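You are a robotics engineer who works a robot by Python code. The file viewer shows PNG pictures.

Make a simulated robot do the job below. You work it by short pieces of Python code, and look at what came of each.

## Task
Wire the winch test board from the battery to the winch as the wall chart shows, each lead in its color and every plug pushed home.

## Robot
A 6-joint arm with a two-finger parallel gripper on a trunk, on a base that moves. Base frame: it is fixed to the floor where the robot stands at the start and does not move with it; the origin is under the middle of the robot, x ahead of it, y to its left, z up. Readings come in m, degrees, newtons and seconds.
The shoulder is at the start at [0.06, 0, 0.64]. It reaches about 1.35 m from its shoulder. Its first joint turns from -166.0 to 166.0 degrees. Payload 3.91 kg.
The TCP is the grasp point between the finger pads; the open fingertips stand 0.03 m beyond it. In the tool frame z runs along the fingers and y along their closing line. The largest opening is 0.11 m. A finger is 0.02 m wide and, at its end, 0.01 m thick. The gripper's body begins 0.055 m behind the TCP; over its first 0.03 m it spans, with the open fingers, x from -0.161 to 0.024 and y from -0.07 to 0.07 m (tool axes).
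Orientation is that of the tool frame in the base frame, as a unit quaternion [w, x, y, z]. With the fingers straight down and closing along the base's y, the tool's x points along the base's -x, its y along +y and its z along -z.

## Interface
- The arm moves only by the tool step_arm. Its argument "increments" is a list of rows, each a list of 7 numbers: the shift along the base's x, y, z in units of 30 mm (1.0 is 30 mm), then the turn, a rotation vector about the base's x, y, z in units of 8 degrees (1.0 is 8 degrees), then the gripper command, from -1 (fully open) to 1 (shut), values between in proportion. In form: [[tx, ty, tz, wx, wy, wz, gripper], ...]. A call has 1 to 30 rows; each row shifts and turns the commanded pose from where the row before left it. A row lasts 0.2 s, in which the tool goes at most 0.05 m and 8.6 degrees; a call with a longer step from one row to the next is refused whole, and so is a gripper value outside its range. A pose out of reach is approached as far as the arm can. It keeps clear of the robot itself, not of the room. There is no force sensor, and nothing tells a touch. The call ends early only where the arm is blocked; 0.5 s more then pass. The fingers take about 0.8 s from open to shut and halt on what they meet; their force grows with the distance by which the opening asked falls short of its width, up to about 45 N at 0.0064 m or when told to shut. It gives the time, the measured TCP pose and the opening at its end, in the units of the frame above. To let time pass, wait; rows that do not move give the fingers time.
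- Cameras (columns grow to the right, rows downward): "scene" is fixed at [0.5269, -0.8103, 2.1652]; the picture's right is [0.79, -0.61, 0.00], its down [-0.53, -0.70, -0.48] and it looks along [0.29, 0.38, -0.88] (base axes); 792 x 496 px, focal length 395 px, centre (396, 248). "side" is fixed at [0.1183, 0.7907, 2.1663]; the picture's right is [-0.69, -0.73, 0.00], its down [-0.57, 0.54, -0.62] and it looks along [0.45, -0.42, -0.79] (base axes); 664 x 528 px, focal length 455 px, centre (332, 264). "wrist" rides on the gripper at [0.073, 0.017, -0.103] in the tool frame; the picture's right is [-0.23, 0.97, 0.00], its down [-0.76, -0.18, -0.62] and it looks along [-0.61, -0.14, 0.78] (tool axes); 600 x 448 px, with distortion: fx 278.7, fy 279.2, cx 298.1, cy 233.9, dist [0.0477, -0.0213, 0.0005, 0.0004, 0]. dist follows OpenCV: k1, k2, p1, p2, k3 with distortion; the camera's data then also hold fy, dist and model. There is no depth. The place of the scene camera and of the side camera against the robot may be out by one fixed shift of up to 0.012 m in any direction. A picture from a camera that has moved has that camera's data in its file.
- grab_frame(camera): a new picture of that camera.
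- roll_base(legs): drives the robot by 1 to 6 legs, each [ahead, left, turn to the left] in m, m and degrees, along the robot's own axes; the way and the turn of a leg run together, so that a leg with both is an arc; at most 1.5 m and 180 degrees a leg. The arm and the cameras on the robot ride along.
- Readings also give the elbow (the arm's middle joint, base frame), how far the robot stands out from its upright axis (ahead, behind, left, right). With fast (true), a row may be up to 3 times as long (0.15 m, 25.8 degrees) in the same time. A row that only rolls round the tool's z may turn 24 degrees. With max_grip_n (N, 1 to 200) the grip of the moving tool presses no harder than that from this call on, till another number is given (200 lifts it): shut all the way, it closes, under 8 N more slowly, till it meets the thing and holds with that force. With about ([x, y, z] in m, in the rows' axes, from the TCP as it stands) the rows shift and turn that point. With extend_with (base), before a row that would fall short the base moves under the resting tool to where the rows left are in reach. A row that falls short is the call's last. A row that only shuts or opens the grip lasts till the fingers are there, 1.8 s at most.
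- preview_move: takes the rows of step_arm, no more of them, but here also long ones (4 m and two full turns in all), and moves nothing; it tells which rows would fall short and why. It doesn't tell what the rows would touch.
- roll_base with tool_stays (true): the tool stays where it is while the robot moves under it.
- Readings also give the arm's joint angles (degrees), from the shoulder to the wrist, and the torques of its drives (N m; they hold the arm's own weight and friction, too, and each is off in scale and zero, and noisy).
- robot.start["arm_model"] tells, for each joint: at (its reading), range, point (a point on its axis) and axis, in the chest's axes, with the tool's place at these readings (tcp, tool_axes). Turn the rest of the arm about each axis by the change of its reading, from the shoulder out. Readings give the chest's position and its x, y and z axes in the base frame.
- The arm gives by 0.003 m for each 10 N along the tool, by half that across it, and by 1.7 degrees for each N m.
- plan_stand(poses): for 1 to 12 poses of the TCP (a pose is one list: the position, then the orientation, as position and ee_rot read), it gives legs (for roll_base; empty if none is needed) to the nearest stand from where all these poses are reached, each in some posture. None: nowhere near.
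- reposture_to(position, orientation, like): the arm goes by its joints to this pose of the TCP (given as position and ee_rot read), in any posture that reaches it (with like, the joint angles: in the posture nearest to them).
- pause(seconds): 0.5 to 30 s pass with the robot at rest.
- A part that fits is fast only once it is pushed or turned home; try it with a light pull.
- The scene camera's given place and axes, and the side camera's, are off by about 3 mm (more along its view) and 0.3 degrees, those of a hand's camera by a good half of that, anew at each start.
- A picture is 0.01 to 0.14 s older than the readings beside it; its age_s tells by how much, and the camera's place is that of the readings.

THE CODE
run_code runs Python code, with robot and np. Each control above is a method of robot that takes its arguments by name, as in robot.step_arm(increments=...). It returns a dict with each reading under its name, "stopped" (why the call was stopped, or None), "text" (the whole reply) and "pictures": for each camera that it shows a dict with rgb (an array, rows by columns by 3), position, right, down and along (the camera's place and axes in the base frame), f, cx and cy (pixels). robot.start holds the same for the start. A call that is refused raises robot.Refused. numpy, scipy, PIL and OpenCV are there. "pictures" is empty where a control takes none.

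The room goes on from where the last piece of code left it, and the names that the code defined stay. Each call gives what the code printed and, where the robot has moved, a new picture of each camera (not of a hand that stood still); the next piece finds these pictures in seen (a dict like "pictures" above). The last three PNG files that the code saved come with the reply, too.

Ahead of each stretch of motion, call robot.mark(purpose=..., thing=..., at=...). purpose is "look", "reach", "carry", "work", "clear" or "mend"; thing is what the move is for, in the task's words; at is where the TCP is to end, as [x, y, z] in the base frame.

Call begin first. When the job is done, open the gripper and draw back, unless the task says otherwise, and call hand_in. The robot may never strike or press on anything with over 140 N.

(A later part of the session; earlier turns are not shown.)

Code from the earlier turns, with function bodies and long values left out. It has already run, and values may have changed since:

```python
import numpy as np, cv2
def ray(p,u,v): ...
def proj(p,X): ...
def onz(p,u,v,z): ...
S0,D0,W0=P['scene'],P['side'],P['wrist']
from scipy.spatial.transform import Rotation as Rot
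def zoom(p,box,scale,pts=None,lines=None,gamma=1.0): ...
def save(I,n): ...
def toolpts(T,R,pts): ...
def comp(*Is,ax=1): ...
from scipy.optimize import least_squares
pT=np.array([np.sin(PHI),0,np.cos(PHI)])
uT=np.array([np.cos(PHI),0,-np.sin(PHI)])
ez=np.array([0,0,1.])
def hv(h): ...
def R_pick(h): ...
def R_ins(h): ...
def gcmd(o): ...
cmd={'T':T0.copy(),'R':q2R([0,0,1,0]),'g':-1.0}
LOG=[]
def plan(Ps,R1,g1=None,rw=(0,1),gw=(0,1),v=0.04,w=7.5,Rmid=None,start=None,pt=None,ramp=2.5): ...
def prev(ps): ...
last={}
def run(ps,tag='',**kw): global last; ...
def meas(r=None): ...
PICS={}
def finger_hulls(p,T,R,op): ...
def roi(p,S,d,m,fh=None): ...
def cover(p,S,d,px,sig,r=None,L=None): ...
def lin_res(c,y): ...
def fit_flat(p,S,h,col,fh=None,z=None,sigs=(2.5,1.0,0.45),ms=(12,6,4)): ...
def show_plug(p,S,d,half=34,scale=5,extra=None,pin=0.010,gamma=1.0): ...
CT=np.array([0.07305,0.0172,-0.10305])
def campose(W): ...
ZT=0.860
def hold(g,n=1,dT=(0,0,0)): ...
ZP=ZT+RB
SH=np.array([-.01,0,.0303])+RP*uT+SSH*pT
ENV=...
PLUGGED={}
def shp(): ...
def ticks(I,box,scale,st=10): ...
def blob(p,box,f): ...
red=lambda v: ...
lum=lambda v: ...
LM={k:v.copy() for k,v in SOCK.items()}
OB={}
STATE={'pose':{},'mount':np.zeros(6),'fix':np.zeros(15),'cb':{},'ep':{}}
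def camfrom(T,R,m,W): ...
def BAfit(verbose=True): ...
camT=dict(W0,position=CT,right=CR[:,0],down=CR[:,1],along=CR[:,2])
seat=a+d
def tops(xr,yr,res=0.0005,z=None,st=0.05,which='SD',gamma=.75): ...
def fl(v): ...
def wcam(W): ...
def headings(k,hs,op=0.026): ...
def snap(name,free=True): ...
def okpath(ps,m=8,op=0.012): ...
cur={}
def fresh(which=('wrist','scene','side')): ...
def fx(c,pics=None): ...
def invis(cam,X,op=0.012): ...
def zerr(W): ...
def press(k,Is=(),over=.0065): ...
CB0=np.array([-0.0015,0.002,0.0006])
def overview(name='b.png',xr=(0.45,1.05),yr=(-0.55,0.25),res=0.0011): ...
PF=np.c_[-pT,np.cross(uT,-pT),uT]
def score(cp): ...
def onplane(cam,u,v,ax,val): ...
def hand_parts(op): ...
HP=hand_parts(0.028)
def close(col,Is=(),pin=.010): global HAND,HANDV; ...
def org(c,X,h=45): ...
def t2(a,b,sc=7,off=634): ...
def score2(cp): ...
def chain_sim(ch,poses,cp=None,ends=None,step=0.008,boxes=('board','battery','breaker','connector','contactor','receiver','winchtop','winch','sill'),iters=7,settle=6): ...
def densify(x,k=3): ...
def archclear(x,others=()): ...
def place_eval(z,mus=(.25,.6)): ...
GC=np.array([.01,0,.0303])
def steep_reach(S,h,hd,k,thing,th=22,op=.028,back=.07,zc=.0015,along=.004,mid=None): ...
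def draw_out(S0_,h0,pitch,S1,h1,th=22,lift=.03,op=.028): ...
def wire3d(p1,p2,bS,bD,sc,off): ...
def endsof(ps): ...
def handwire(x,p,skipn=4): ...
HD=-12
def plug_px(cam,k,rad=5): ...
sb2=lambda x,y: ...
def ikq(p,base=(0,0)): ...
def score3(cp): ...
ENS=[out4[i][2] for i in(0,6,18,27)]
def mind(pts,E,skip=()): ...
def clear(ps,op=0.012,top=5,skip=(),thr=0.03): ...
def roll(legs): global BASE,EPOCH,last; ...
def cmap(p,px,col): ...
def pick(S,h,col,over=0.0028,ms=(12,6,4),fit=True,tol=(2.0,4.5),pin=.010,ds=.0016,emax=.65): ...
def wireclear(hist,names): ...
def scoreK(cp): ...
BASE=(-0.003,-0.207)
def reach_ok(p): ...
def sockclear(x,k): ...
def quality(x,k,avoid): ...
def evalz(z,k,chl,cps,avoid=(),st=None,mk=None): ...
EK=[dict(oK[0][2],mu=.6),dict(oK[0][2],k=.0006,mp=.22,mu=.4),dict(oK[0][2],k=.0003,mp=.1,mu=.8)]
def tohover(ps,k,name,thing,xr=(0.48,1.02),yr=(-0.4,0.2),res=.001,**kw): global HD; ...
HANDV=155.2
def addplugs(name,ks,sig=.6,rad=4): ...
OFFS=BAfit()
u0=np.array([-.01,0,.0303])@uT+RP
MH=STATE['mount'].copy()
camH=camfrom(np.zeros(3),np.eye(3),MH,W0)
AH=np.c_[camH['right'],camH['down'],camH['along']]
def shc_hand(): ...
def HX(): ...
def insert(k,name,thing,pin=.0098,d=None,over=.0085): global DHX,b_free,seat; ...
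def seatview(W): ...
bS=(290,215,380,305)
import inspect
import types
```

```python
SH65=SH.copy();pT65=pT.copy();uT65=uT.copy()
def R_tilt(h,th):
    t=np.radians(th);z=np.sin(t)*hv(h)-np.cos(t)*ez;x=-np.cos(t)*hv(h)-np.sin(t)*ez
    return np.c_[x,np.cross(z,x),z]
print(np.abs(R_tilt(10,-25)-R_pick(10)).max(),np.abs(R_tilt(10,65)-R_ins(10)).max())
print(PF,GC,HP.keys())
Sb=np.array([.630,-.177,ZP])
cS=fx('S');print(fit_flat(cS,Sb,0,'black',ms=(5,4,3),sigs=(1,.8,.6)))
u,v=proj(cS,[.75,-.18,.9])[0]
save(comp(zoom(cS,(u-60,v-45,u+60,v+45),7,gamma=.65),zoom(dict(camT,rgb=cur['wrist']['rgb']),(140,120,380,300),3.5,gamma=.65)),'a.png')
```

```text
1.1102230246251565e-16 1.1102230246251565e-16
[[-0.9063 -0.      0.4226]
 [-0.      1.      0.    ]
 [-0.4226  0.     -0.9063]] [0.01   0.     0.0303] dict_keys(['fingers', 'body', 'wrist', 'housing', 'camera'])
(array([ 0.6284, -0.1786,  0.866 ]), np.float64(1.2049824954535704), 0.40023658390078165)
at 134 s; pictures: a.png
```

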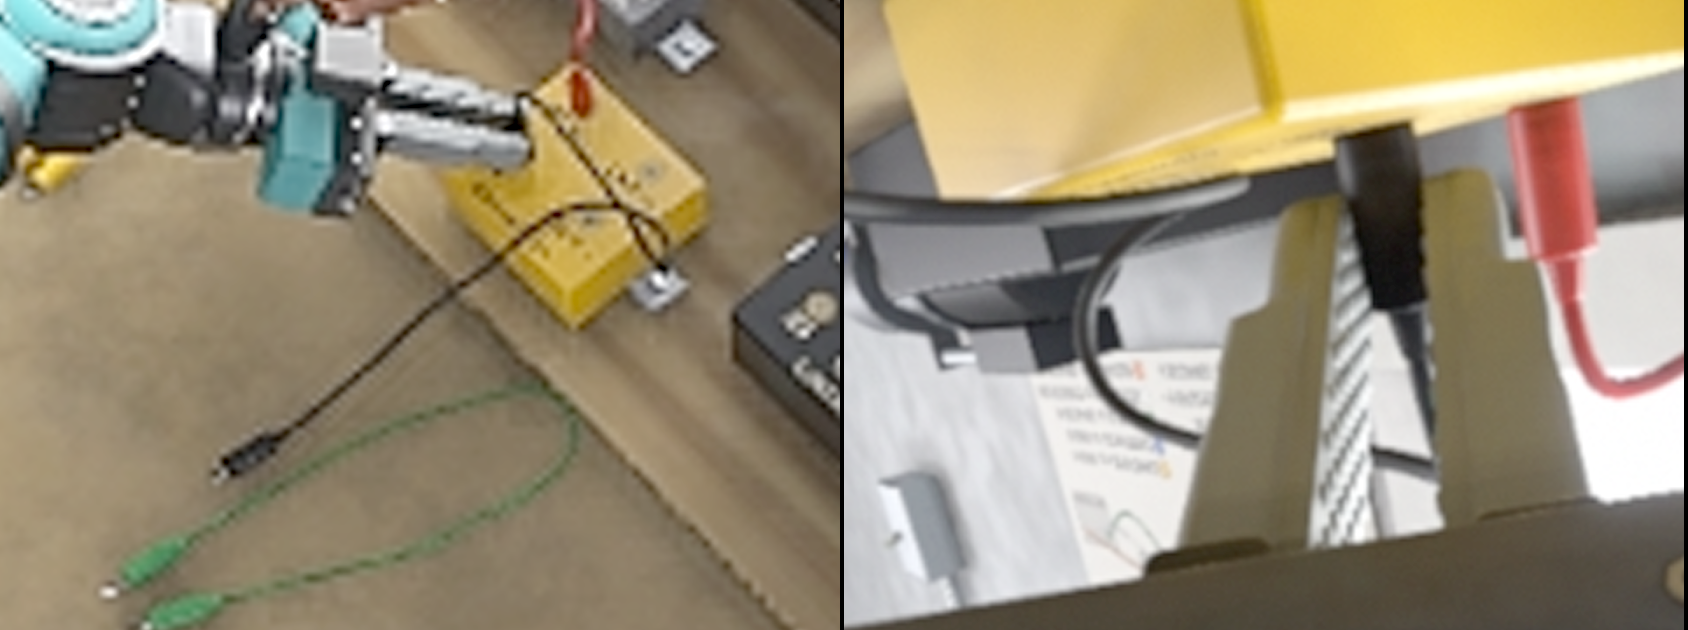

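```python
def gripgeo(th,p=0.,clr=.0044):
    a=np.radians(p-th);pt=np.array([np.cos(a),0,np.sin(a)]);ut=np.array([np.sin(a),0,-np.cos(a)]);R=R_tilt(0,th)
    low=min((R@[x,0,.0303])[2] for x in(-.01,.01))+.0013*min(1,abs(th)/25);b=GC+clr*pt
    u=(low+.006-(R@b)[2])/(R@ut)[2];return b+u*ut,pt,ut
print(gripgeo(-25),SH65)
def setgrip(sh,pt,ut):
    global SH,pT,uT,PF
    SH,pT,uT=np.array(sh),np.array(pt),np.array(ut);PF=np.c_[-pT,[0,1,0],uT]
PF65=PF.copy()
def fit3(p,S,h,pit,col,fh=None,sigs=(2.5,1.0,0.45),ms=(12,6,4),z=None):
    z=ZP if z is None else z;x=np.array([S[0]*1e3,S[1]*1e3,h,pit],float)
    D=lambda x:np.cos(np.radians(x[3]))*hv(x[2])+np.sin(np.radians(x[3]))*ez
    P=lambda x:np.array([x[0]/1e3,x[1]/1e3,z])
    for sig,m in zip(sigs,ms):
        px=roi(p,P(x),D(x),m,fh);y=cmap(p,px,col)
        so=least_squares(lambda x:lin_res(cover(p,P(x),D(x),px,sig),y),x,loss='soft_l1',f_scale=.5,x_scale=[1,1,3,3]);x=so.x
    return P(x),x[2],x[3],float(np.sqrt(np.mean(so.fun**2))),D(x)
def leave2(S,h,th,hd,op=.028,up=.045,back=.08,rw=(.3,1),mid=None,Rmid=None,p=0):
    g=gcmd(op);p0=hold(g,1);sh=gripgeo(th,p)[0];a=cmd['T']+cmd['R']@sh;goal=np.array([S[0],S[1],S[2]+up])-CB0
    cps=[a-back*hv(hd)+[0,0,.025],a-1.8*back*hv(hd)+[0,0,.06]]+(mid or [])+[goal+[0,0,.07]-.02*hv(h),goal]
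    R=R_tilt(h,th);return p0,plan(cps,R,g,rw=rw,start=p0[-1],Rmid=Rmid,pt=sh),[{'T':S-R@sh,'R':R,'g':g}]
Sb=np.array([.6284,-.1786,ZP])
p0,ps,fin=leave2(Sb,1.0,-4,HD,rw=(.25,1))
print(len(ps),clear(ps,.028,8),clear(fin,.028,6),prev(p0+ps+fin))
for i,p in enumerate(ps):
    c=camfrom(p['T'],p['R'],STATE['mount'],W0);print(i,(p['T']+p['R']@GC).round(3),c['position'].round(3),proj(c,Sb)[0].round(0),invis(c,Sb,.028))
```

```text
(array([0.0135, 0.    , 0.0332]), array([0.9063, 0.    , 0.4226]), array([ 0.4226,  0.    , -0.9063])) [0.0129 0.     0.0344]
16 [(('fingers', 'plug in-'), 5, 0), (('fingers', 'connector'), 11, 0), (('fingers', 'plug in+'), 21, 0)] [(('fingers', 'table'), 0, 0), (('housing', 'plug in-'), 25, 0), (('housing', 'connector'), 29, 0)] every row is in reach
0 [ 0.836 -0.137  0.924] [ 0.721 -0.037  0.924] [1598007.  243970.] False
1 [ 0.819 -0.125  0.931] [ 0.703 -0.026  0.932] [23591.  5415.] False
2 [ 0.788 -0.11   0.944] [ 0.672 -0.01   0.944] [339. 249.] False
3 [ 0.754 -0.103  0.955] [ 0.637 -0.006  0.963] [-113.    1.] False
4 [ 0.733 -0.106  0.96 ] [ 0.613 -0.015  0.984] [-54. -44.] False
5 [ 0.718 -0.11   0.963] [ 0.596 -0.026  1.002] [ 14. -51.] False
6 [ 0.705 -0.115  0.963] [ 0.584 -0.039  1.018] [ 74. -42.] False
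7 [ 0.692 -0.122  0.963] [ 0.575 -0.053  1.033] [125. -24.] False
8 [ 0.681 -0.129  0.962] [ 0.569 -0.068  1.046] [167.  -2.] False
9 [ 0.67  -0.136  0.96 ] [ 0.565 -0.084  1.057] [202.  23.] True
10 [ 0.66  -0.145  0.956] [ 0.563 -0.101  1.065] [230.  49.] True
11 [ 0.65  -0.154  0.951] [ 0.564 -0.118  1.071] [253.  74.] True
12 [ 0.641 -0.164  0.944] [ 0.566 -0.136  1.073] [272.  99.] True
13 [ 0.634 -0.174  0.93 ] [ 0.572 -0.154  1.068] [289. 123.] True
14 [ 0.633 -0.18   0.913] [ 0.578 -0.164  1.054] [297. 135.] True
15 [ 0.634 -0.181  0.906] [ 0.58  -0.165  1.047] [297. 135.] True
at 134 s; pictures: scene, wrist, side
```

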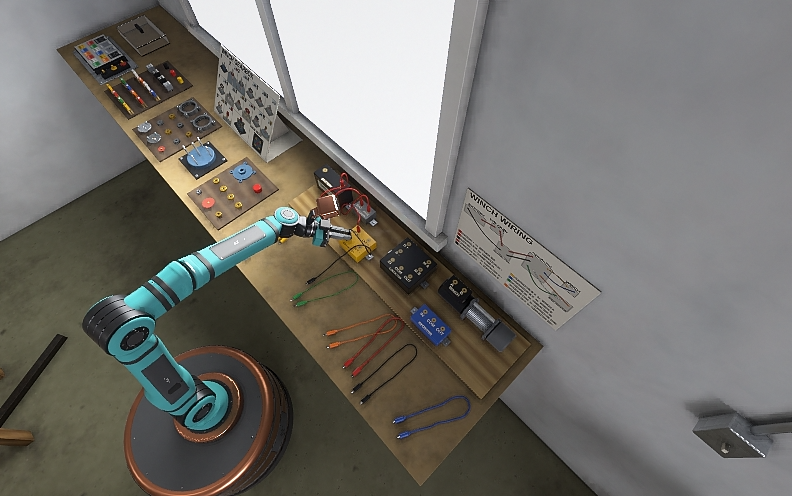

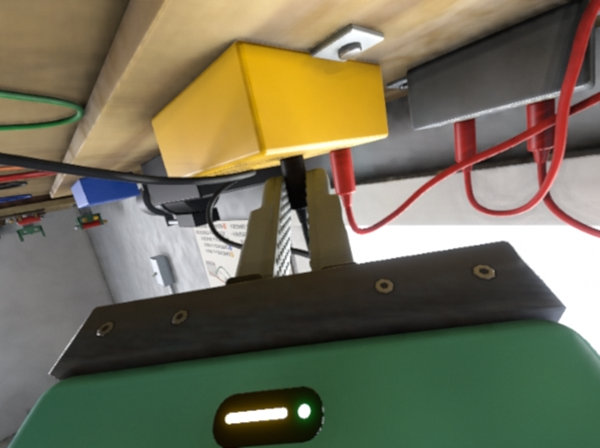

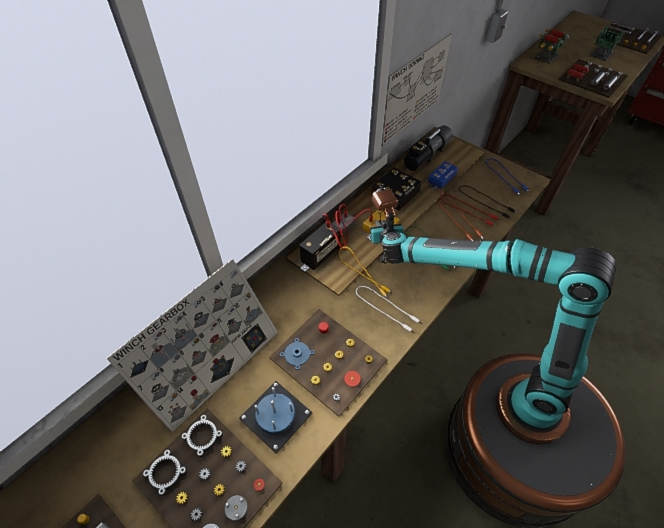

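```python
robot.mark(purpose='clear',thing='black plug in connector IN-',at=fl(ps[2]['T']));run(p0,'open')
robot.mark(purpose='reach',thing='free plug of the black lead',at=fl(fin[0]['T']));run(ps,'pre');fresh()
W=cur['wrist'];cam,T,R=wcam(W);fh=finger_hulls(W,*campose(W),last['opening'])
for p0_ in(0,10):
    o=fit3(cam,Sb,1,p0_,'black',fh);print(o)
save(comp(show_plug(cam,o[0],o[4],36,7,gamma=.7),W['rgb']),'a.png');Wpre=(W,cam,T,R)
```

```text
open n 1 t 134.1 err mm [-2.5  3.2  1.4] deg [ 0.18  0.09 -0.22] open 0.0284 q [-17.4, 6.9, 0.0, 107.9, -78.4, 46.5, 101.7] tq [-0.69, -34.41, 1.23, -19.39, -0.81, 0.04, 0.31] 
pre n 16 t 138.0 err mm [-2.9  1.3 -0.2] deg [ 0.03  0.13 -0.2 ] open 0.0284 q [-2.8, 0.9, 0.0, 103.3, 0.1, 79.8, 1.7] tq [-0.61, -27.53, 1.17, -19.95, 0.03, -0.26, 0.37] 
(array([ 0.6296, -0.179 ,  0.866 ]), np.float64(-4.616631619651982), np.float64(-1.5900379634379063), 0.4167788848991218, array([ 0.9964, -0.0805, -0.0277]))
(array([ 0.6296, -0.179 ,  0.866 ]), np.float64(-4.617170926308941), np.float64(-1.6016137732492055), 0.41660185724555815, array([ 0.9964, -0.0805, -0.0279]))
at 138 s; pictures: scene, wrist, side, a.png
```

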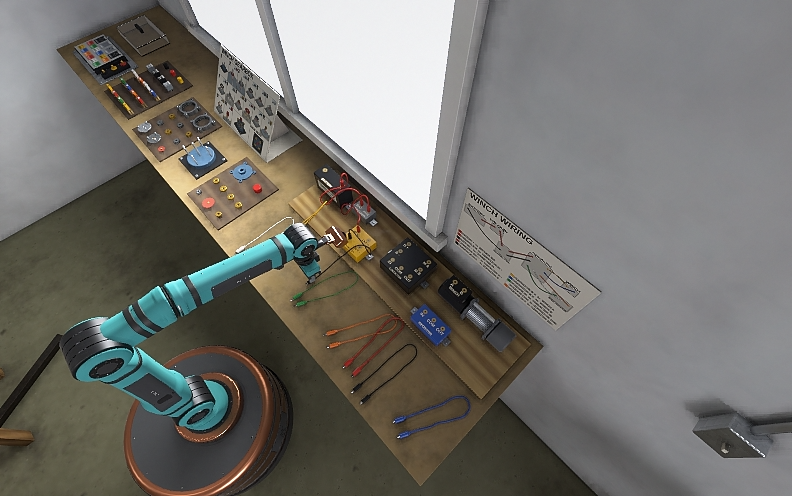

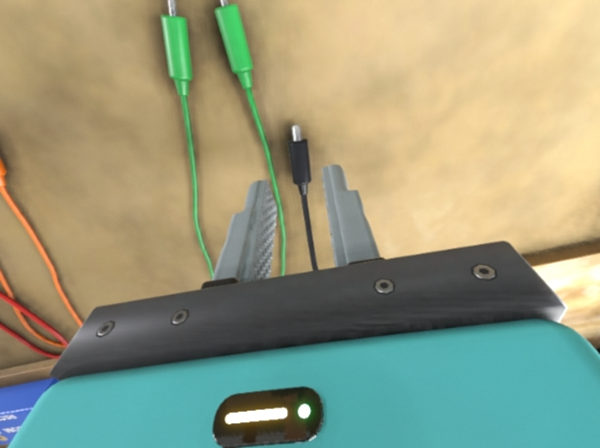

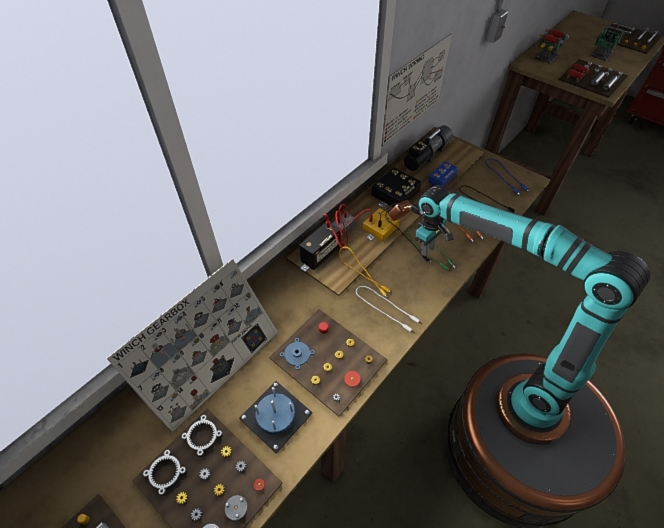

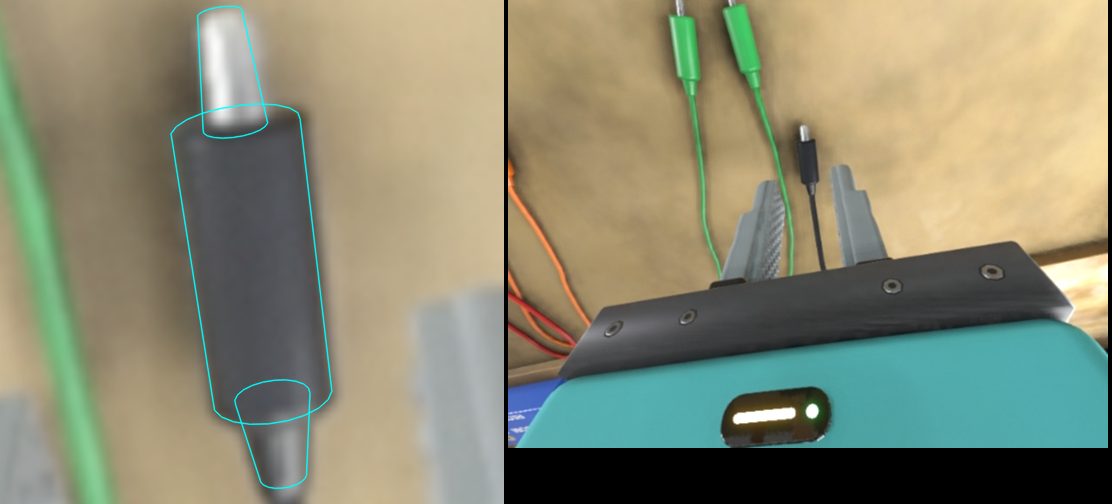

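```python
Sb,hb=o[0],o[1]
g=W['rgb'].astype(float);gm=g[...,1]-(g[...,0]+g[...,2])/2
for v in(110,130,150,170,190):
    u=250+np.argmax(gm[v,250:292]);X=onz(cam,u,v,ZT+.0015);d=X-Sb;print(v,u,X.round(4),(d@hv(hb)*1e3).round(1),(d@np.cross(ez,hv(hb))*1e3).round(1))
for th in(-4,-6,-8,-10):
    sh=gripgeo(th)[0];R_=R_tilt(hb,th);print(th,sh,clear([{'T':Sb-R_@sh,'R':R_}],.02,4))
print(headings.__name__)
for th in(84,80):
  for hd in(-20,-10,0,6,15,25):
    sh=gripgeo(th-90)[0];R_=R_tilt(hd,th);p={'T':LM['bat-']-R_@sh,'R':R_,'g':1};print(th,hd,clear([p],.026,5),ikq(p,BASE))
```

```text
110 254 [ 0.6071 -0.2009  0.8615] -20.8 -23.7
130 260 [ 0.6192 -0.2008  0.8615] -8.7 -22.6
150 266 [ 0.6324 -0.2006  0.8615] 4.4 -21.3
170 271 [ 0.6466 -0.201   0.8615] 18.7 -20.6
190 275 [ 0.662  -0.2023  0.8615] 34.1 -20.6
-4 [0.0147 0.     0.0258] [(('fingers', 'table'), 0, 0), (('housing', 'plug in-'), 22, 0), (('housing', 'connector'), 29, 0)]
-6 [0.0148 0.     0.0266] [(('fingers', 'table'), 0, 0), (('housing', 'plug in-'), 19, 0), (('housing', 'connector'), 23, 0)]
-8 [0.0149 0.     0.0273] [(('fingers', 'table'), 0, 0), (('housing', 'plug in-'), 17, 0), (('housing', 'connector'), 17, 0)]
-10 [0.0149 0.     0.0281] [(('fingers', 'table'), -1, 0), (('housing', 'connector'), 11, 0), (('housing', 'plug in-'), 14, 0)]
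headings
84 -20 [(('fingers', 'battery'), 6, 0)] (25, 53, np.float64(0.857))
84 -10 [(('fingers', 'battery'), 6, 0)] (22, 42, np.float64(0.83))
84 0 [(('fingers', 'battery'), 6, 0)] (20, 31, np.float64(0.81))
84 6 [(('fingers', 'battery'), 6, 0)] (19, 25, np.float64(0.801))
84 15 [(('fingers', 'battery'), 6, 0)] (19, 17, np.float64(0.793))
84 25 [(('fingers', 'battery'), 6, 0), (('body', 'battery'), 23, 0)] (18, 15, np.float64(0.791))
80 -20 [(('fingers', 'battery'), 6, 0)] (25, 52, np.float64(0.865))
80 -10 [(('fingers', 'battery'), 6, 0)] (22, 41, np.float64(0.839))
80 0 [(('fingers', 'battery'), 6, 0)] (20, 29, np.float64(0.819))
80 6 [(('fingers', 'battery'), 6, 0)] (19, 22, np.float64(0.81))
80 15 [(('fingers', 'battery'), 6, 0)] (18, 13, np.float64(0.802))
80 25 [(('fingers', 'battery'), 6, 0), (('body', 'battery'), 26, 0)] (18, 10, np.float64(0.801))
at 138 s; pictures: none, as the robot has not moved
```

```python
def down2(S,h,th,col,op=None,side=0.,pit=0.,over=.0003,ds=0.,pin=.010,cam_TR=None):
    global BOT
    sh,pt,ut=gripgeo(th,pit);cam,T,R=cam_TR or wcam(cur['wrist']);Rg=R_tilt(h,th)
    cb=(T+R@sh)-(cmd['T']+cmd['R']@sh);cb[2]=(cb[2]+CB0[2])/2
    goal=S+ds*hv(h)+side*np.cross(ez,hv(h))-cb-[0,0,over]
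    ps=plan([goal+[0,0,.025],goal+[0,0,.012],goal],Rg,g1=None if op is None else gcmd(op),gw=(0,.3),v=0.016,rw=(0,.5),ramp=2,pt=sh);print(clear(ps[-1:],op or last['opening'],3))
    r=run(ps,'down');fresh(['wrist']);W=cur['wrist'];cam,T,R=wcam(W);fh=finger_hulls(W,*campose(W),last['opening'])
    S2,h2,p2,e,D=fit3(cam,S,h,pit,col,fh,ms=(8,5,4),z=S[2]);off=(S2-(T+R@sh))*1e3
    print('at bottom: toward pin',(off@-hv(h)).round(1),'left',(off@np.cross(ez,hv(h))).round(1),'up',off[2].round(1),'dh',round(h2-h,1),'pitch',round(p2,1),'e',round(e,2),'tip z',min((T+R@[x,0,.0303])[2] for x in(-.01,.01)).round(4))
    BOT=dict(W=W,cam=cam,T=T,R=R,S=S2,h=h2,p=p2,sh=sh,pt=pt,ut=ut,off=off,e=e,stopped=r['stopped'])
    save(show_plug(cam,S2,D,44,6,[T+R@sh],pin=pin,gamma=.7),'a.png');return BOT
B_=down2(Sb,hb,-7,'black',op=.019,side=.0008,ds=.0003)
```

```text
[(('fingers', 'table'), -1, 0), (('housing', 'plug in-'), 15, 0), (('housing', 'connector'), 19, 0)]
down n 5 t 139.2 err mm [-1.6  1.   3. ] deg [ 0.05  0.11 -0.32] open 0.019 q [-2.5, 3.1, 0.0, 105.4, 1.0, 78.4, 6.8] tq [-0.45, -25.02, 0.54, -15.69, -0.05, -0.05, 0.34] 
at bottom: toward pin -0.6 left -1.2 up -2.5 dh -2.5 pitch -10.4 e 0.55 tip z 0.862
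at 139 s; pictures: scene, wrist, side, a.png
```

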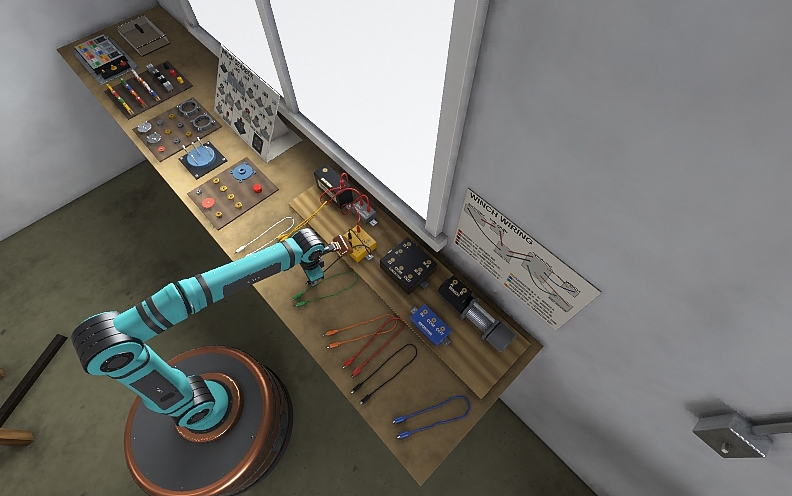

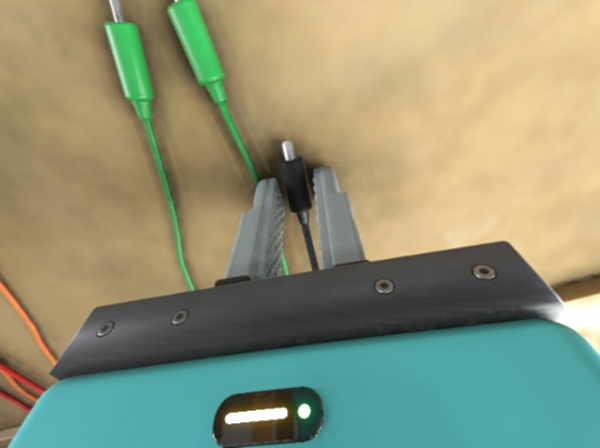

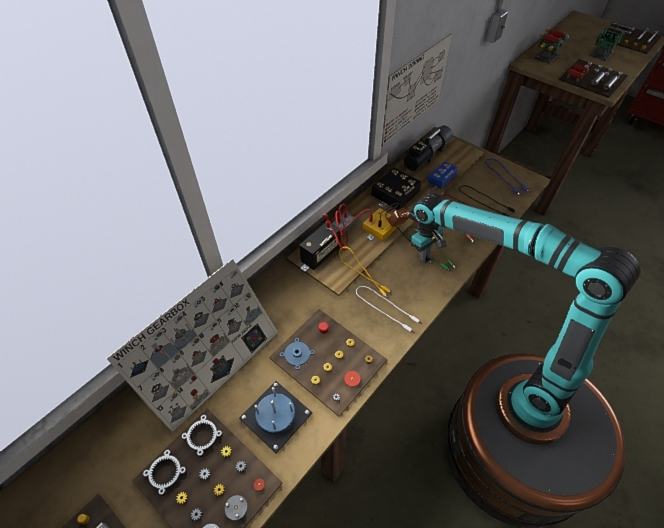

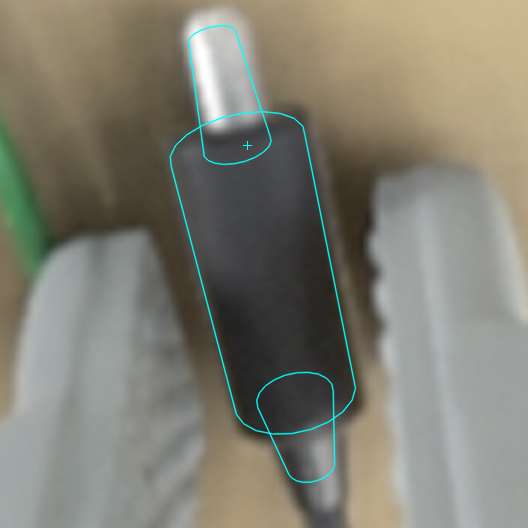

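```python
for L in LOG:
    if L['tag'] in('down','close','steep'):
        T_,R_=meas(L['r']);print(L['tag'],L['r']['time_s'],round(np.degrees(np.arctan2(-R_[2,0],-R_[2,2])),1),'corner',min((T_+R_@[x,0,.0303])[2] for x in(-.01,.01)).round(4),'cmd',min((L['cmd']['T']+L['cmd']['R']@[x,0,.0303])[2] for x in(-.01,.01)).round(4),T_[:2].round(2),L['r']['opening'])
W=B_['W'];cam=B_['cam'];print(campose(W)[0],meas()[0],cmd['T'])
g=W['rgb'].astype(float);gm=g[...,1]-(g[...,0]+g[...,2])/2
for v,a,b in((120,215,260),(140,215,270),(160,230,270),(175,235,270),(255,275,300),(268,275,300)):
    u=a+np.argmax(gm[v,a:b]);X=onz(cam,u,v,ZT+.0015);d=X-Sb;print(v,u,X.round(4),(d@hv(hb)*1e3).round(1),(d@np.cross(ez,hv(hb))*1e3).round(1))
fp=toolpts(B_['T'],B_['R'],[[x,s*(.0095+t),.0303] for x in(-.01,.01) for s in(1,-1) for t in(0,.01)])
print(((fp-Sb)@np.c_[hv(hb),np.cross(ez,hv(hb)),ez]*1e3).round(1))
save(zoom(cam,(220,120,370,290),6,fp,gamma=.7),'a.png')
```

```text
down 22.9 -25.0 corner 0.8594 cmd 0.8575 [ 0.72 -0.08] 0.0282
close 23.7 -25.0 corner 0.8593 cmd 0.8575 [ 0.72 -0.08] 0.011
down 37.5 -24.8 corner 0.8607 cmd 0.8575 [ 0.56 -0.29] 0.0281
close 38.1 -25.1 corner 0.8607 cmd 0.8575 [ 0.56 -0.29] 0.011
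steep 55.3 22.1 corner 0.8626 cmd 0.8609 [ 0.75 -0.12] 0.0282
close 56.0 21.9 corner 0.8629 cmd 0.8609 [ 0.75 -0.12] 0.0113
down 63.1 -24.7 corner 0.8589 cmd 0.8575 [ 0.7  -0.12] 0.0283
close 63.6 -24.8 corner 0.8589 cmd 0.8575 [ 0.7  -0.12] 0.0109
down 91.8 -24.9 corner 0.8593 cmd 0.8585 [0.8  0.91] 0.0267
close 92.4 -24.9 corner 0.8598 cmd 0.8585 [0.8  0.91] 0.0112
down 139.2 -7.1 corner 0.8618 cmd 0.8588 [ 0.65 -0.18] 0.019
[ 0.6487 -0.1803  0.8936] [ 0.6486 -0.1794  0.8931] [ 0.6502 -0.1804  0.8901]
120 229 [ 0.6031 -0.2023  0.8615] -24.6 -25.4
140 238 [ 0.6132 -0.202   0.8615] -14.6 -24.3
160 247 [ 0.6241 -0.2017  0.8615] -3.7 -23.1
175 253 [ 0.6327 -0.2019  0.8615] 4.9 -22.6
255 283 [ 0.6888 -0.2042  0.8615] 60.9 -20.4
268 285 [ 0.6993 -0.2065  0.8615] 71.6 -21.8
[[ 25.2  10.1  -3.9]
 [ 25.3  20.1  -3.9]
 [ 25.1  -8.9  -4. ]
 [ 25.1 -18.9  -4. ]
 [  5.4  10.2  -1.5]
 [  5.4  20.2  -1.5]
 [  5.3  -8.8  -1.5]
 [  5.2 -18.8  -1.5]]
at 139 s; pictures: a.png
```

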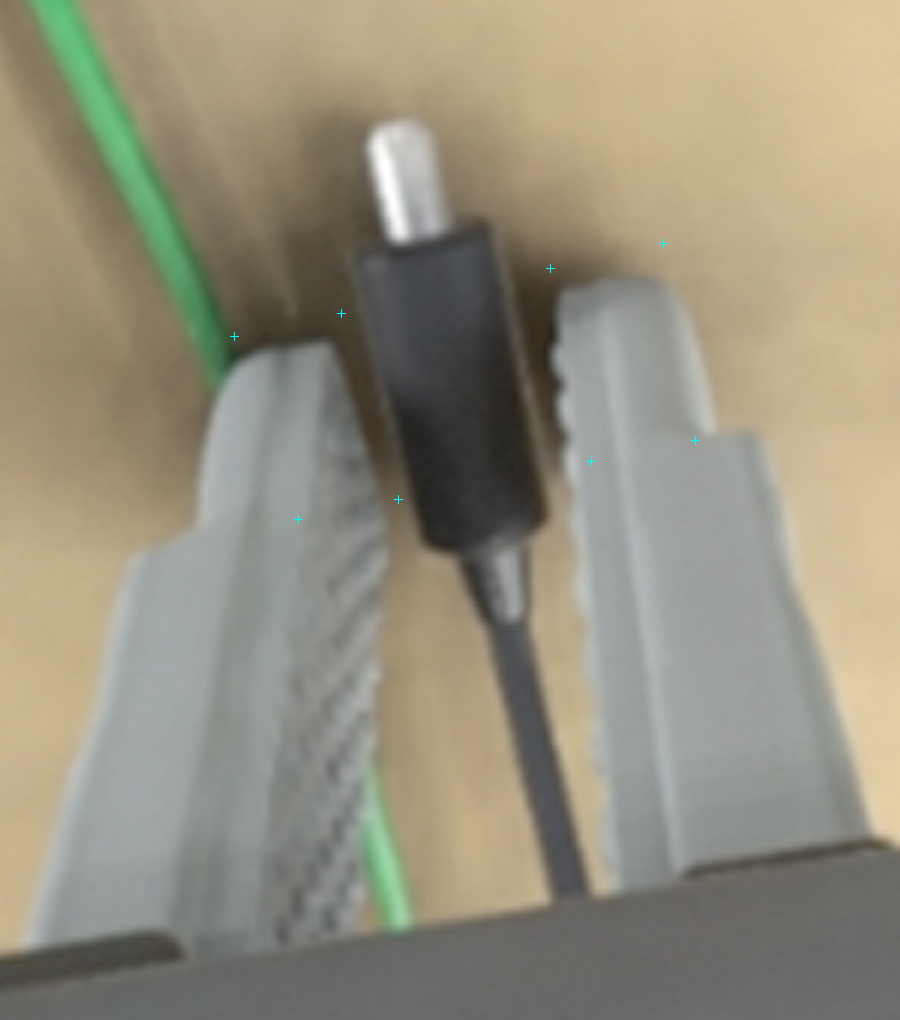

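```python
run(hold(1.0),'close');fresh(['wrist']);Wc=cur['wrist'];camc,Tc_,Rc_=wcam(Wc)
print(Tc_,B_['T'])
def hand_from(Ts,Rs,h,pit,uv,zax=.8669):
    """plug shoulder (tool frame) from its pixel and the bench height"""
    T=np.mean(Ts,0);R=Rot.from_matrix(np.array(Rs)).mean().as_matrix();c=camfrom(T,R,STATE['mount'],W0)
    X=onz(c,uv[0],uv[1],zax);d=R.T@-(np.cos(np.radians(pit))*hv(h)+np.sin(np.radians(pit))*ez);d[1]=0;d/=np.linalg.norm(d)
    return R.T@(X-T),d
save(ticks(zoom(camc,(268,130,328,220),10,gamma=.7),(268,130,328,220),10),'a.png')
```

```text
close n 1 t 139.8 err mm [-3.2 -0.   2. ] deg [-0.07  0.35 -0.43] open 0.0112 q [-2.6, 3.2, 0.0, 105.4, 0.9, 78.5, 6.9] tq [-1.72, -25.53, 0.78, -16.56, 0.32, -0.57, 0.35] 
[ 0.6483 -0.1802  0.8925] [ 0.6486 -0.1798  0.8933]
at 140 s; pictures: scene, wrist, side, a.png
```

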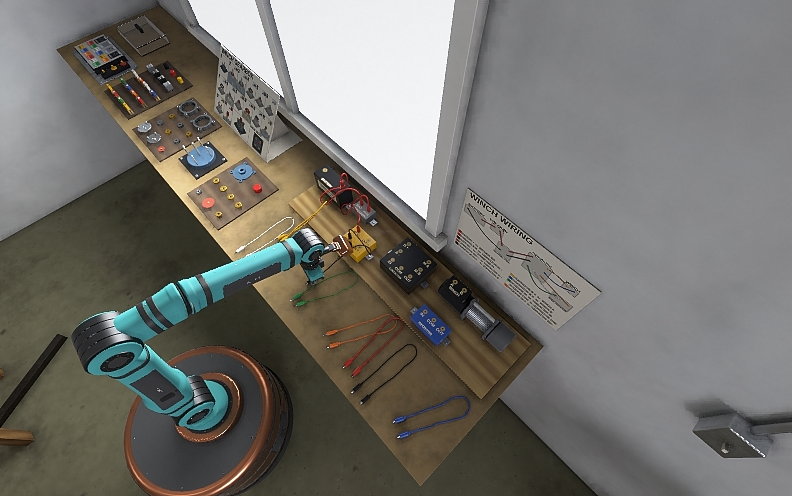

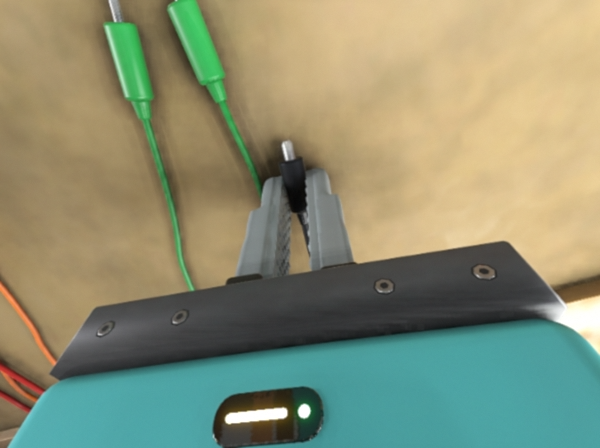

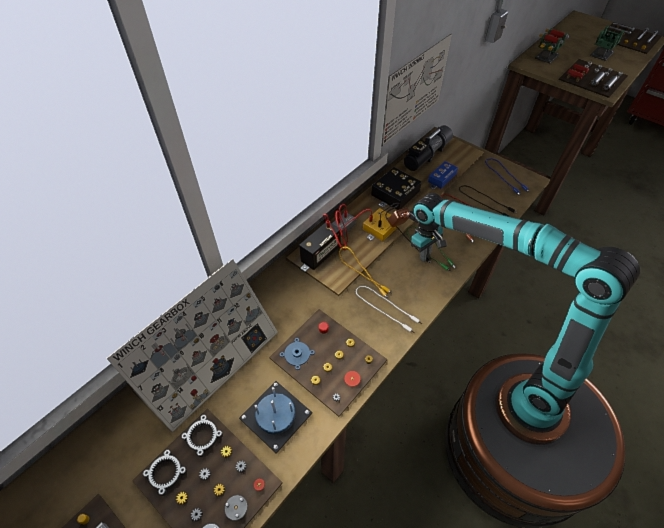

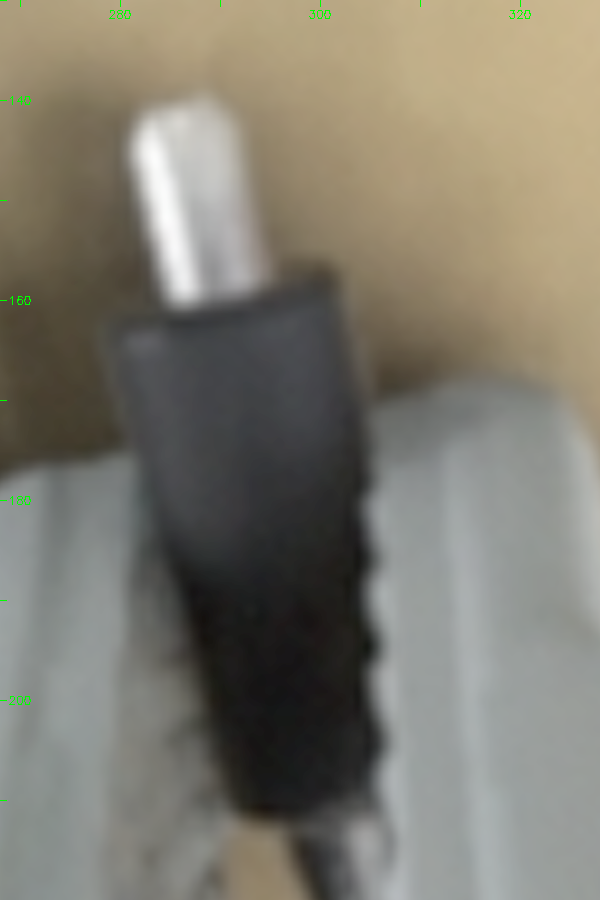

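```python
Xh,dh=hand_from([Tc_,B_['T']],[Rc_,B_['R']],hb,0,(290.2,158.6));print(Xh,dh,np.degrees(np.arcsin(dh[0])))
shc65=shc_hand;print('std',HX())
def set_hand(X,d):
    global SHC,shc_hand
    setgrip([X[0],0,X[2]],d,[d[2],0,-d[0]]);c=camfrom(np.zeros(3),np.eye(3),STATE['mount'],W0)
    SHC=np.c_[c['right'],c['down'],c['along']].T@(X-c['position']);shc_hand=lambda:SHC
def set_std():
    global shc_hand
    setgrip(SH65,pT65,uT65);shc_hand=shc65
set_hand(Xh,dh);HANDV=156.6;print(HX(),SH,R_ins(0)[:,2])
k='bat-';goal=LM[k]+[0,0,.024]-CB0;a=shp()
for hd in(-10,0):
    ps=plan([a+[0,0,.09],a+[.04,.16,.17],goal+[-.07,0,.085],goal+[0,0,.06],goal],R_ins(hd),rw=(.1,.85),v=.035)
    print(hd,len(ps),clear(ps[1:]),prev(ps))
for i,p in enumerate(ps):
    c=camfrom(p['T'],p['R'],STATE['mount'],W0);s=p['T']+p['R']@SH;print(i,s.round(3),round(np.linalg.norm(s-p['R']@pT*.036-LM['in-']-[0,0,.036]),3),c['position'].round(3),proj(c,LM[k])[0].round(0),invis(c,LM[k]),ikq(p,BASE))
```

```text
[ 0.0166 -0.0004  0.0283] [0.9921 0.     0.1256] 82.78686230543825
std [ 0.0149 -0.0003  0.0339]
[ 0.0166 -0.0004  0.0283] [0.0166 0.     0.0283] [ 0.9921  0.     -0.1256]
-10 19 [(('housing', 'plug in-'), 25, 0), (('fingers', 'table'), 26, 0)] every row is in reach
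0 19 [(('housing', 'plug in-'), 25, 0), (('fingers', 'table'), 26, 0)] every row is in reach
0 [ 0.63  -0.178  0.871] 0.196 [ 0.592 -0.158  1.013] [229. 204.] False (8, 83, np.float64(0.77))
1 [ 0.632 -0.173  0.891] 0.187 [ 0.594 -0.153  1.032] [576. 354.] False (8, 86, np.float64(0.784))
2 [ 0.639 -0.156  0.92 ] 0.17 [ 0.599 -0.136  1.061] [735. 411.] False (8, 88, np.float64(0.807))
3 [ 0.649 -0.133  0.943] 0.156 [ 0.602 -0.113  1.082] [716. 388.] False (8, 88, np.float64(0.823))
4 [ 0.662 -0.108  0.963] 0.147 [ 0.604 -0.088  1.097] [649. 344.] False (7, 85, np.float64(0.835))
5 [ 0.678 -0.083  0.98 ] 0.145 [ 0.605 -0.062  1.107] [584. 299.] True (7, 81, np.float64(0.843))
6 [ 0.696 -0.056  0.995] 0.15 [ 0.608 -0.035  1.112] [532. 258.] False (6, 75, np.float64(0.847))
7 [ 0.714 -0.031  1.008] 0.161 [ 0.612 -0.01   1.112] [493. 222.] True (6, 69, np.float64(0.848))
8 [ 0.733 -0.008  1.018] 0.176 [0.618 0.013 1.108] [462. 189.] True (6, 62, np.float64(0.847))
9 [0.752 0.014 1.026] 0.193 [0.626 0.035 1.101] [437. 157.] True (6, 55, np.float64(0.843))
10 [0.772 0.034 1.033] 0.211 [0.637 0.055 1.091] [415. 126.] True (6, 49, np.float64(0.838))
11 [0.792 0.054 1.039] 0.229 [0.651 0.074 1.079] [394.  95.] True (7, 42, np.float64(0.833))
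12 [0.813 0.072 1.043] 0.246 [0.668 0.092 1.064] [372.  63.] True (8, 36, np.float64(0.827))
13 [0.835 0.09  1.045] 0.263 [0.689 0.109 1.047] [349.  30.] True (10, 31, np.float64(0.823))
14 [0.86  0.107 1.045] 0.28 [0.714 0.125 1.028] [322.   2.] False (12, 29, np.float64(0.821))
15 [0.889 0.124 1.039] 0.296 [0.746 0.142 1.004] [289.  -9.] False (15, 29, np.float64(0.823))
16 [0.915 0.135 1.019] 0.303 [0.773 0.152 0.98 ] [272.  40.] True (18, 29, np.float64(0.831))
17 [0.922 0.137 1.   ] 0.3 [0.78  0.153 0.961] [279.  92.] True (19, 29, np.float64(0.827))
18 [0.922 0.137 0.993] 0.299 [0.78  0.153 0.954] [283. 109.] True (19, 29, np.float64(0.824))
at 140 s; pictures: scene, wrist, side
```

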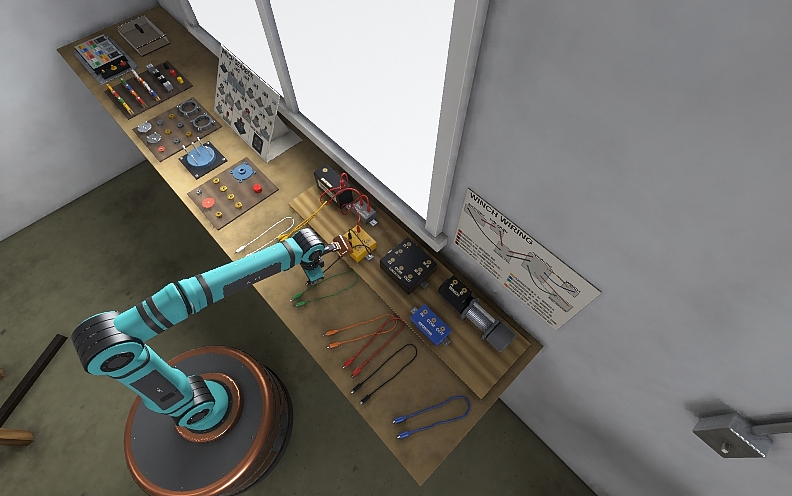

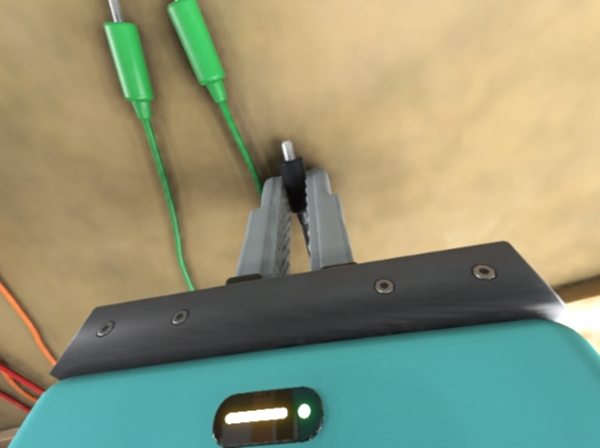

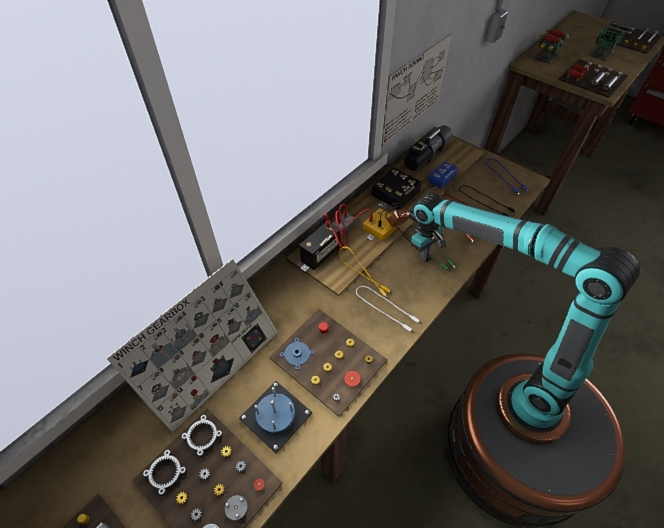

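```python
for kk in('bat-','minus','plus','bat+'):
    print(kk,[(n,OB[(n,k_)][1],(PICS[n]['cam']['position'].round(2).tolist(),PICS[n]['epoch']) if n in PICS else '') for n,k_ in OB if k_==kk])
print([(n,PICS[n]['epoch']) for n in PICS])
last_=[n for n in PICS if any(a==n for a,_ in OB)][-1];print(OFFS(last_,'bat-',SHC),OFFS(last_,'minus',SHC))
```

```text
bat- [('S', 0.4, ''), ('D', 0.4, ''), ('view1', 0.2, ([0.76, 0.04, 1.15], 0)), ('hover1', 0.3, ([0.78, -0.01, 1.0], 0)), ('view3', 0.2, ([0.67, -0.0, 1.27], 0))]
minus [('view1', 0.3, ([0.76, 0.04, 1.15], 0)), ('hover1', 0.3, ([0.78, -0.01, 1.0], 0))]
plus [('view1', 0.25, ([0.76, 0.04, 1.15], 0)), ('hover1', 0.3, ([0.78, -0.01, 1.0], 0))]
bat+ [('S', 0.4, ''), ('D', 0.4, ''), ('view1', 0.35, ([0.76, 0.04, 1.15], 0)), ('hover1', 0.25, ([0.78, -0.01, 1.0], 0))]
[('pre1', 0), ('down1', 0), ('view1', 0), ('hover1', 0), ('half1', 0), ('hover2', 0), ('view3', 0), ('hover3', 0), ('hover4', 0), ('hover5', 2), ('hover6', 2)]
(array([0.0873, 0.275 , 0.0313]), array([0.0006, 0.0006, 0.0004])) (array([0.0472, 0.2709, 0.0179]), array([0.0006, 0.0006, 0.0004]))
at 140 s; pictures: none, as the robot has not moved
```

```python
ps=plan([a+[0,0,.09],a+[.04,.16,.18],goal+[-.07,0,.085],goal+[0,0,.06],goal],R_ins(-8),rw=(.1,.85),v=.035)
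HD=-8
if okpath(ps):
    robot.mark(purpose='carry',thing='black lead to battery minus',at=fl(LM[k]-ps[-1]['R']@SH));run(ps,'hover7')
    W=snap('hover7');cam=PICS['hover7']['cam'];T,R=PICS['hover7']['tool']
    save(zoom(cam,(150,0,600,260),3,[LM['bat-'],LM['minus'],LM['plus'],LM['bat+'],T+R@HX()],None,.6),'a.png');overview(xr=(0.48,1.05),yr=(-0.35,0.25),res=.0009)
```

```text
hover7 n 19 t 144.2 err mm [-1.8  2.8  0. ] deg [-0.    0.43 -0.28] open 0.0112 q [-31.2, 15.8, 0.0, 95.2, -104.1, 40.1, 114.2] tq [-1.47, -43.9, 1.35, -20.24, -0.7, 0.45, 0.27]
at 144 s; pictures: scene, wrist, side, a.png, b.png
```

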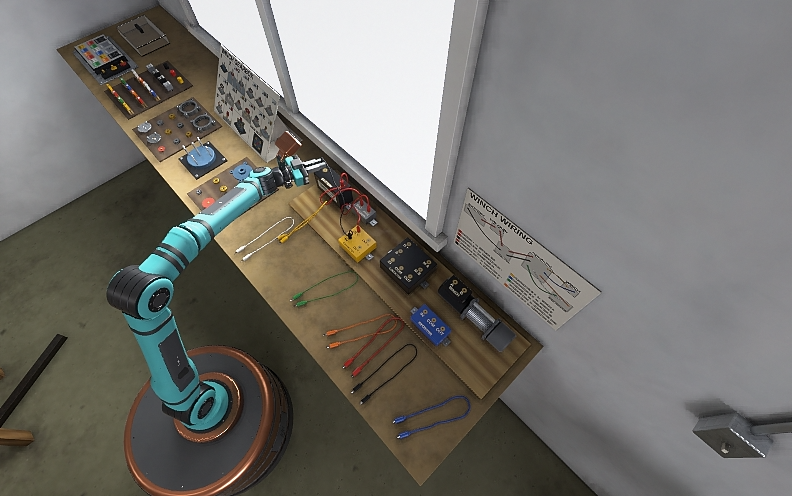

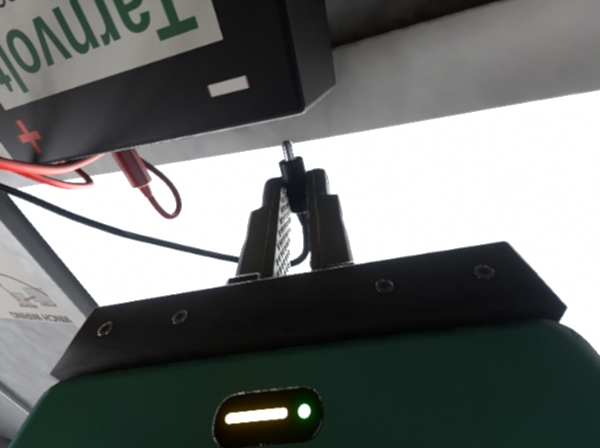

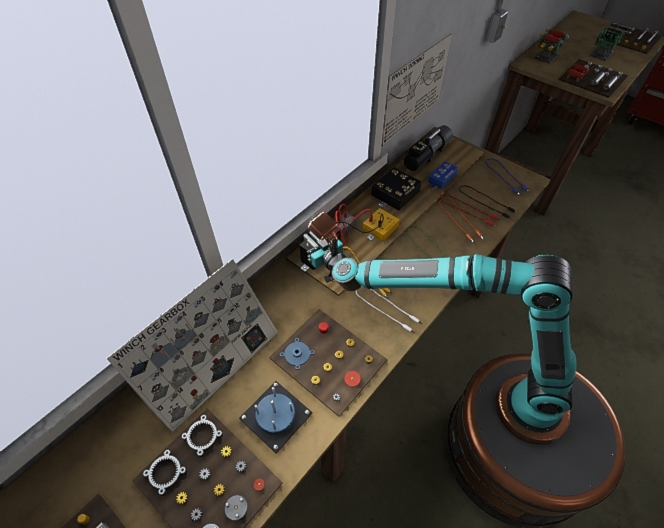

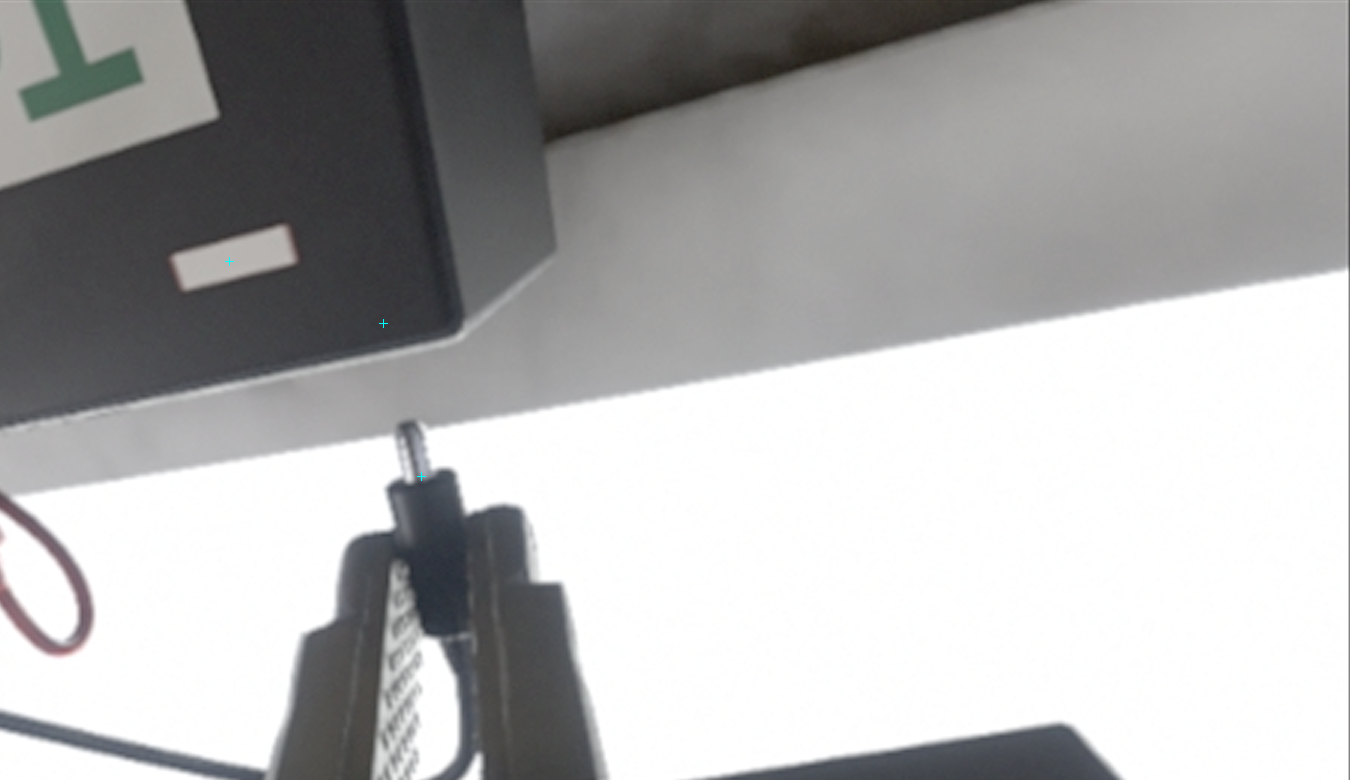

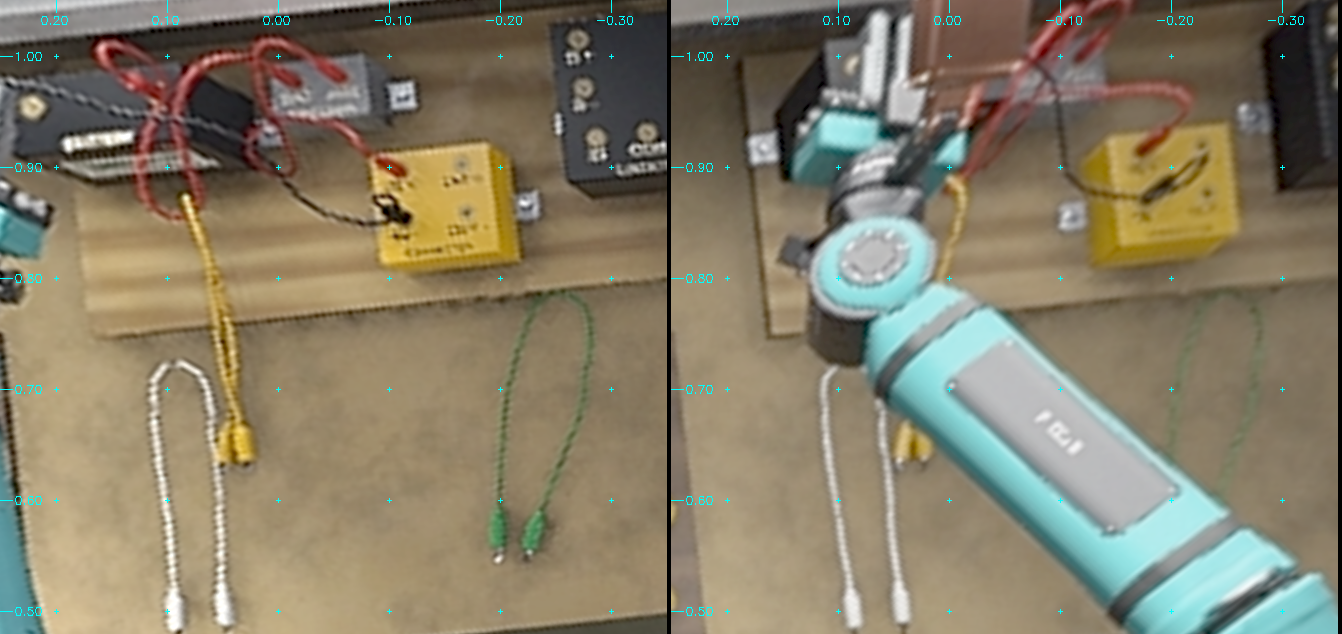

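```python
print(proj(cam,[LM['minus'],LM['plus'],LM['bat+']+[0,0,.02]]))
m_=blob(W,(202,72,254,102),lum);p_=blob(W,(8,114,48,158),red);print(m_,p_)
# centre of the minus mark from its four corners
cs=np.array([[170,255],[288,224],[298,262],[183,293]])/3+[150,0];print(cs.mean(0))
OB[('hover7','minus')]=(m_,.35);OB[('hover7','plus')]=(p_,.5)
OFFS=BAfit();d,sg=OFFS('hover7',k,shc_hand());print((d*1e3).round(1),(sg*1e3).round(1))
cam=PICS['hover7']['cam']
save(comp(zoom(cam,(0,100,200,230),5,[LM['plus']],[[LM['bat+']+[0,.006,0],LM['bat+']+[0,.006,.027],LM['bat+']+[0,-.006,.027],LM['bat+']+[0,-.006,0]]],.6),zoom(cam,(268,130,328,220),7,None,None,.6)),'a.png')
```

```text
[[226.2628  87.0609]
 [ 28.1427 137.1281]
 [134.3361 173.9479]]
[228.0323  85.9845] [ 27.9923 135.4742]
[228.25    86.1667]
BA rms 0.74 mount [ 0.5 -0.3 -4.4 -0.6 -2.7 -2.7] cb [-2.3  1.6  1.1] ep [ 1.8 -0.2 -0.2] bad []
[ -1.    0.8 -24.5] [0.6 0.4 0.2]
at 144 s; pictures: a.png
```

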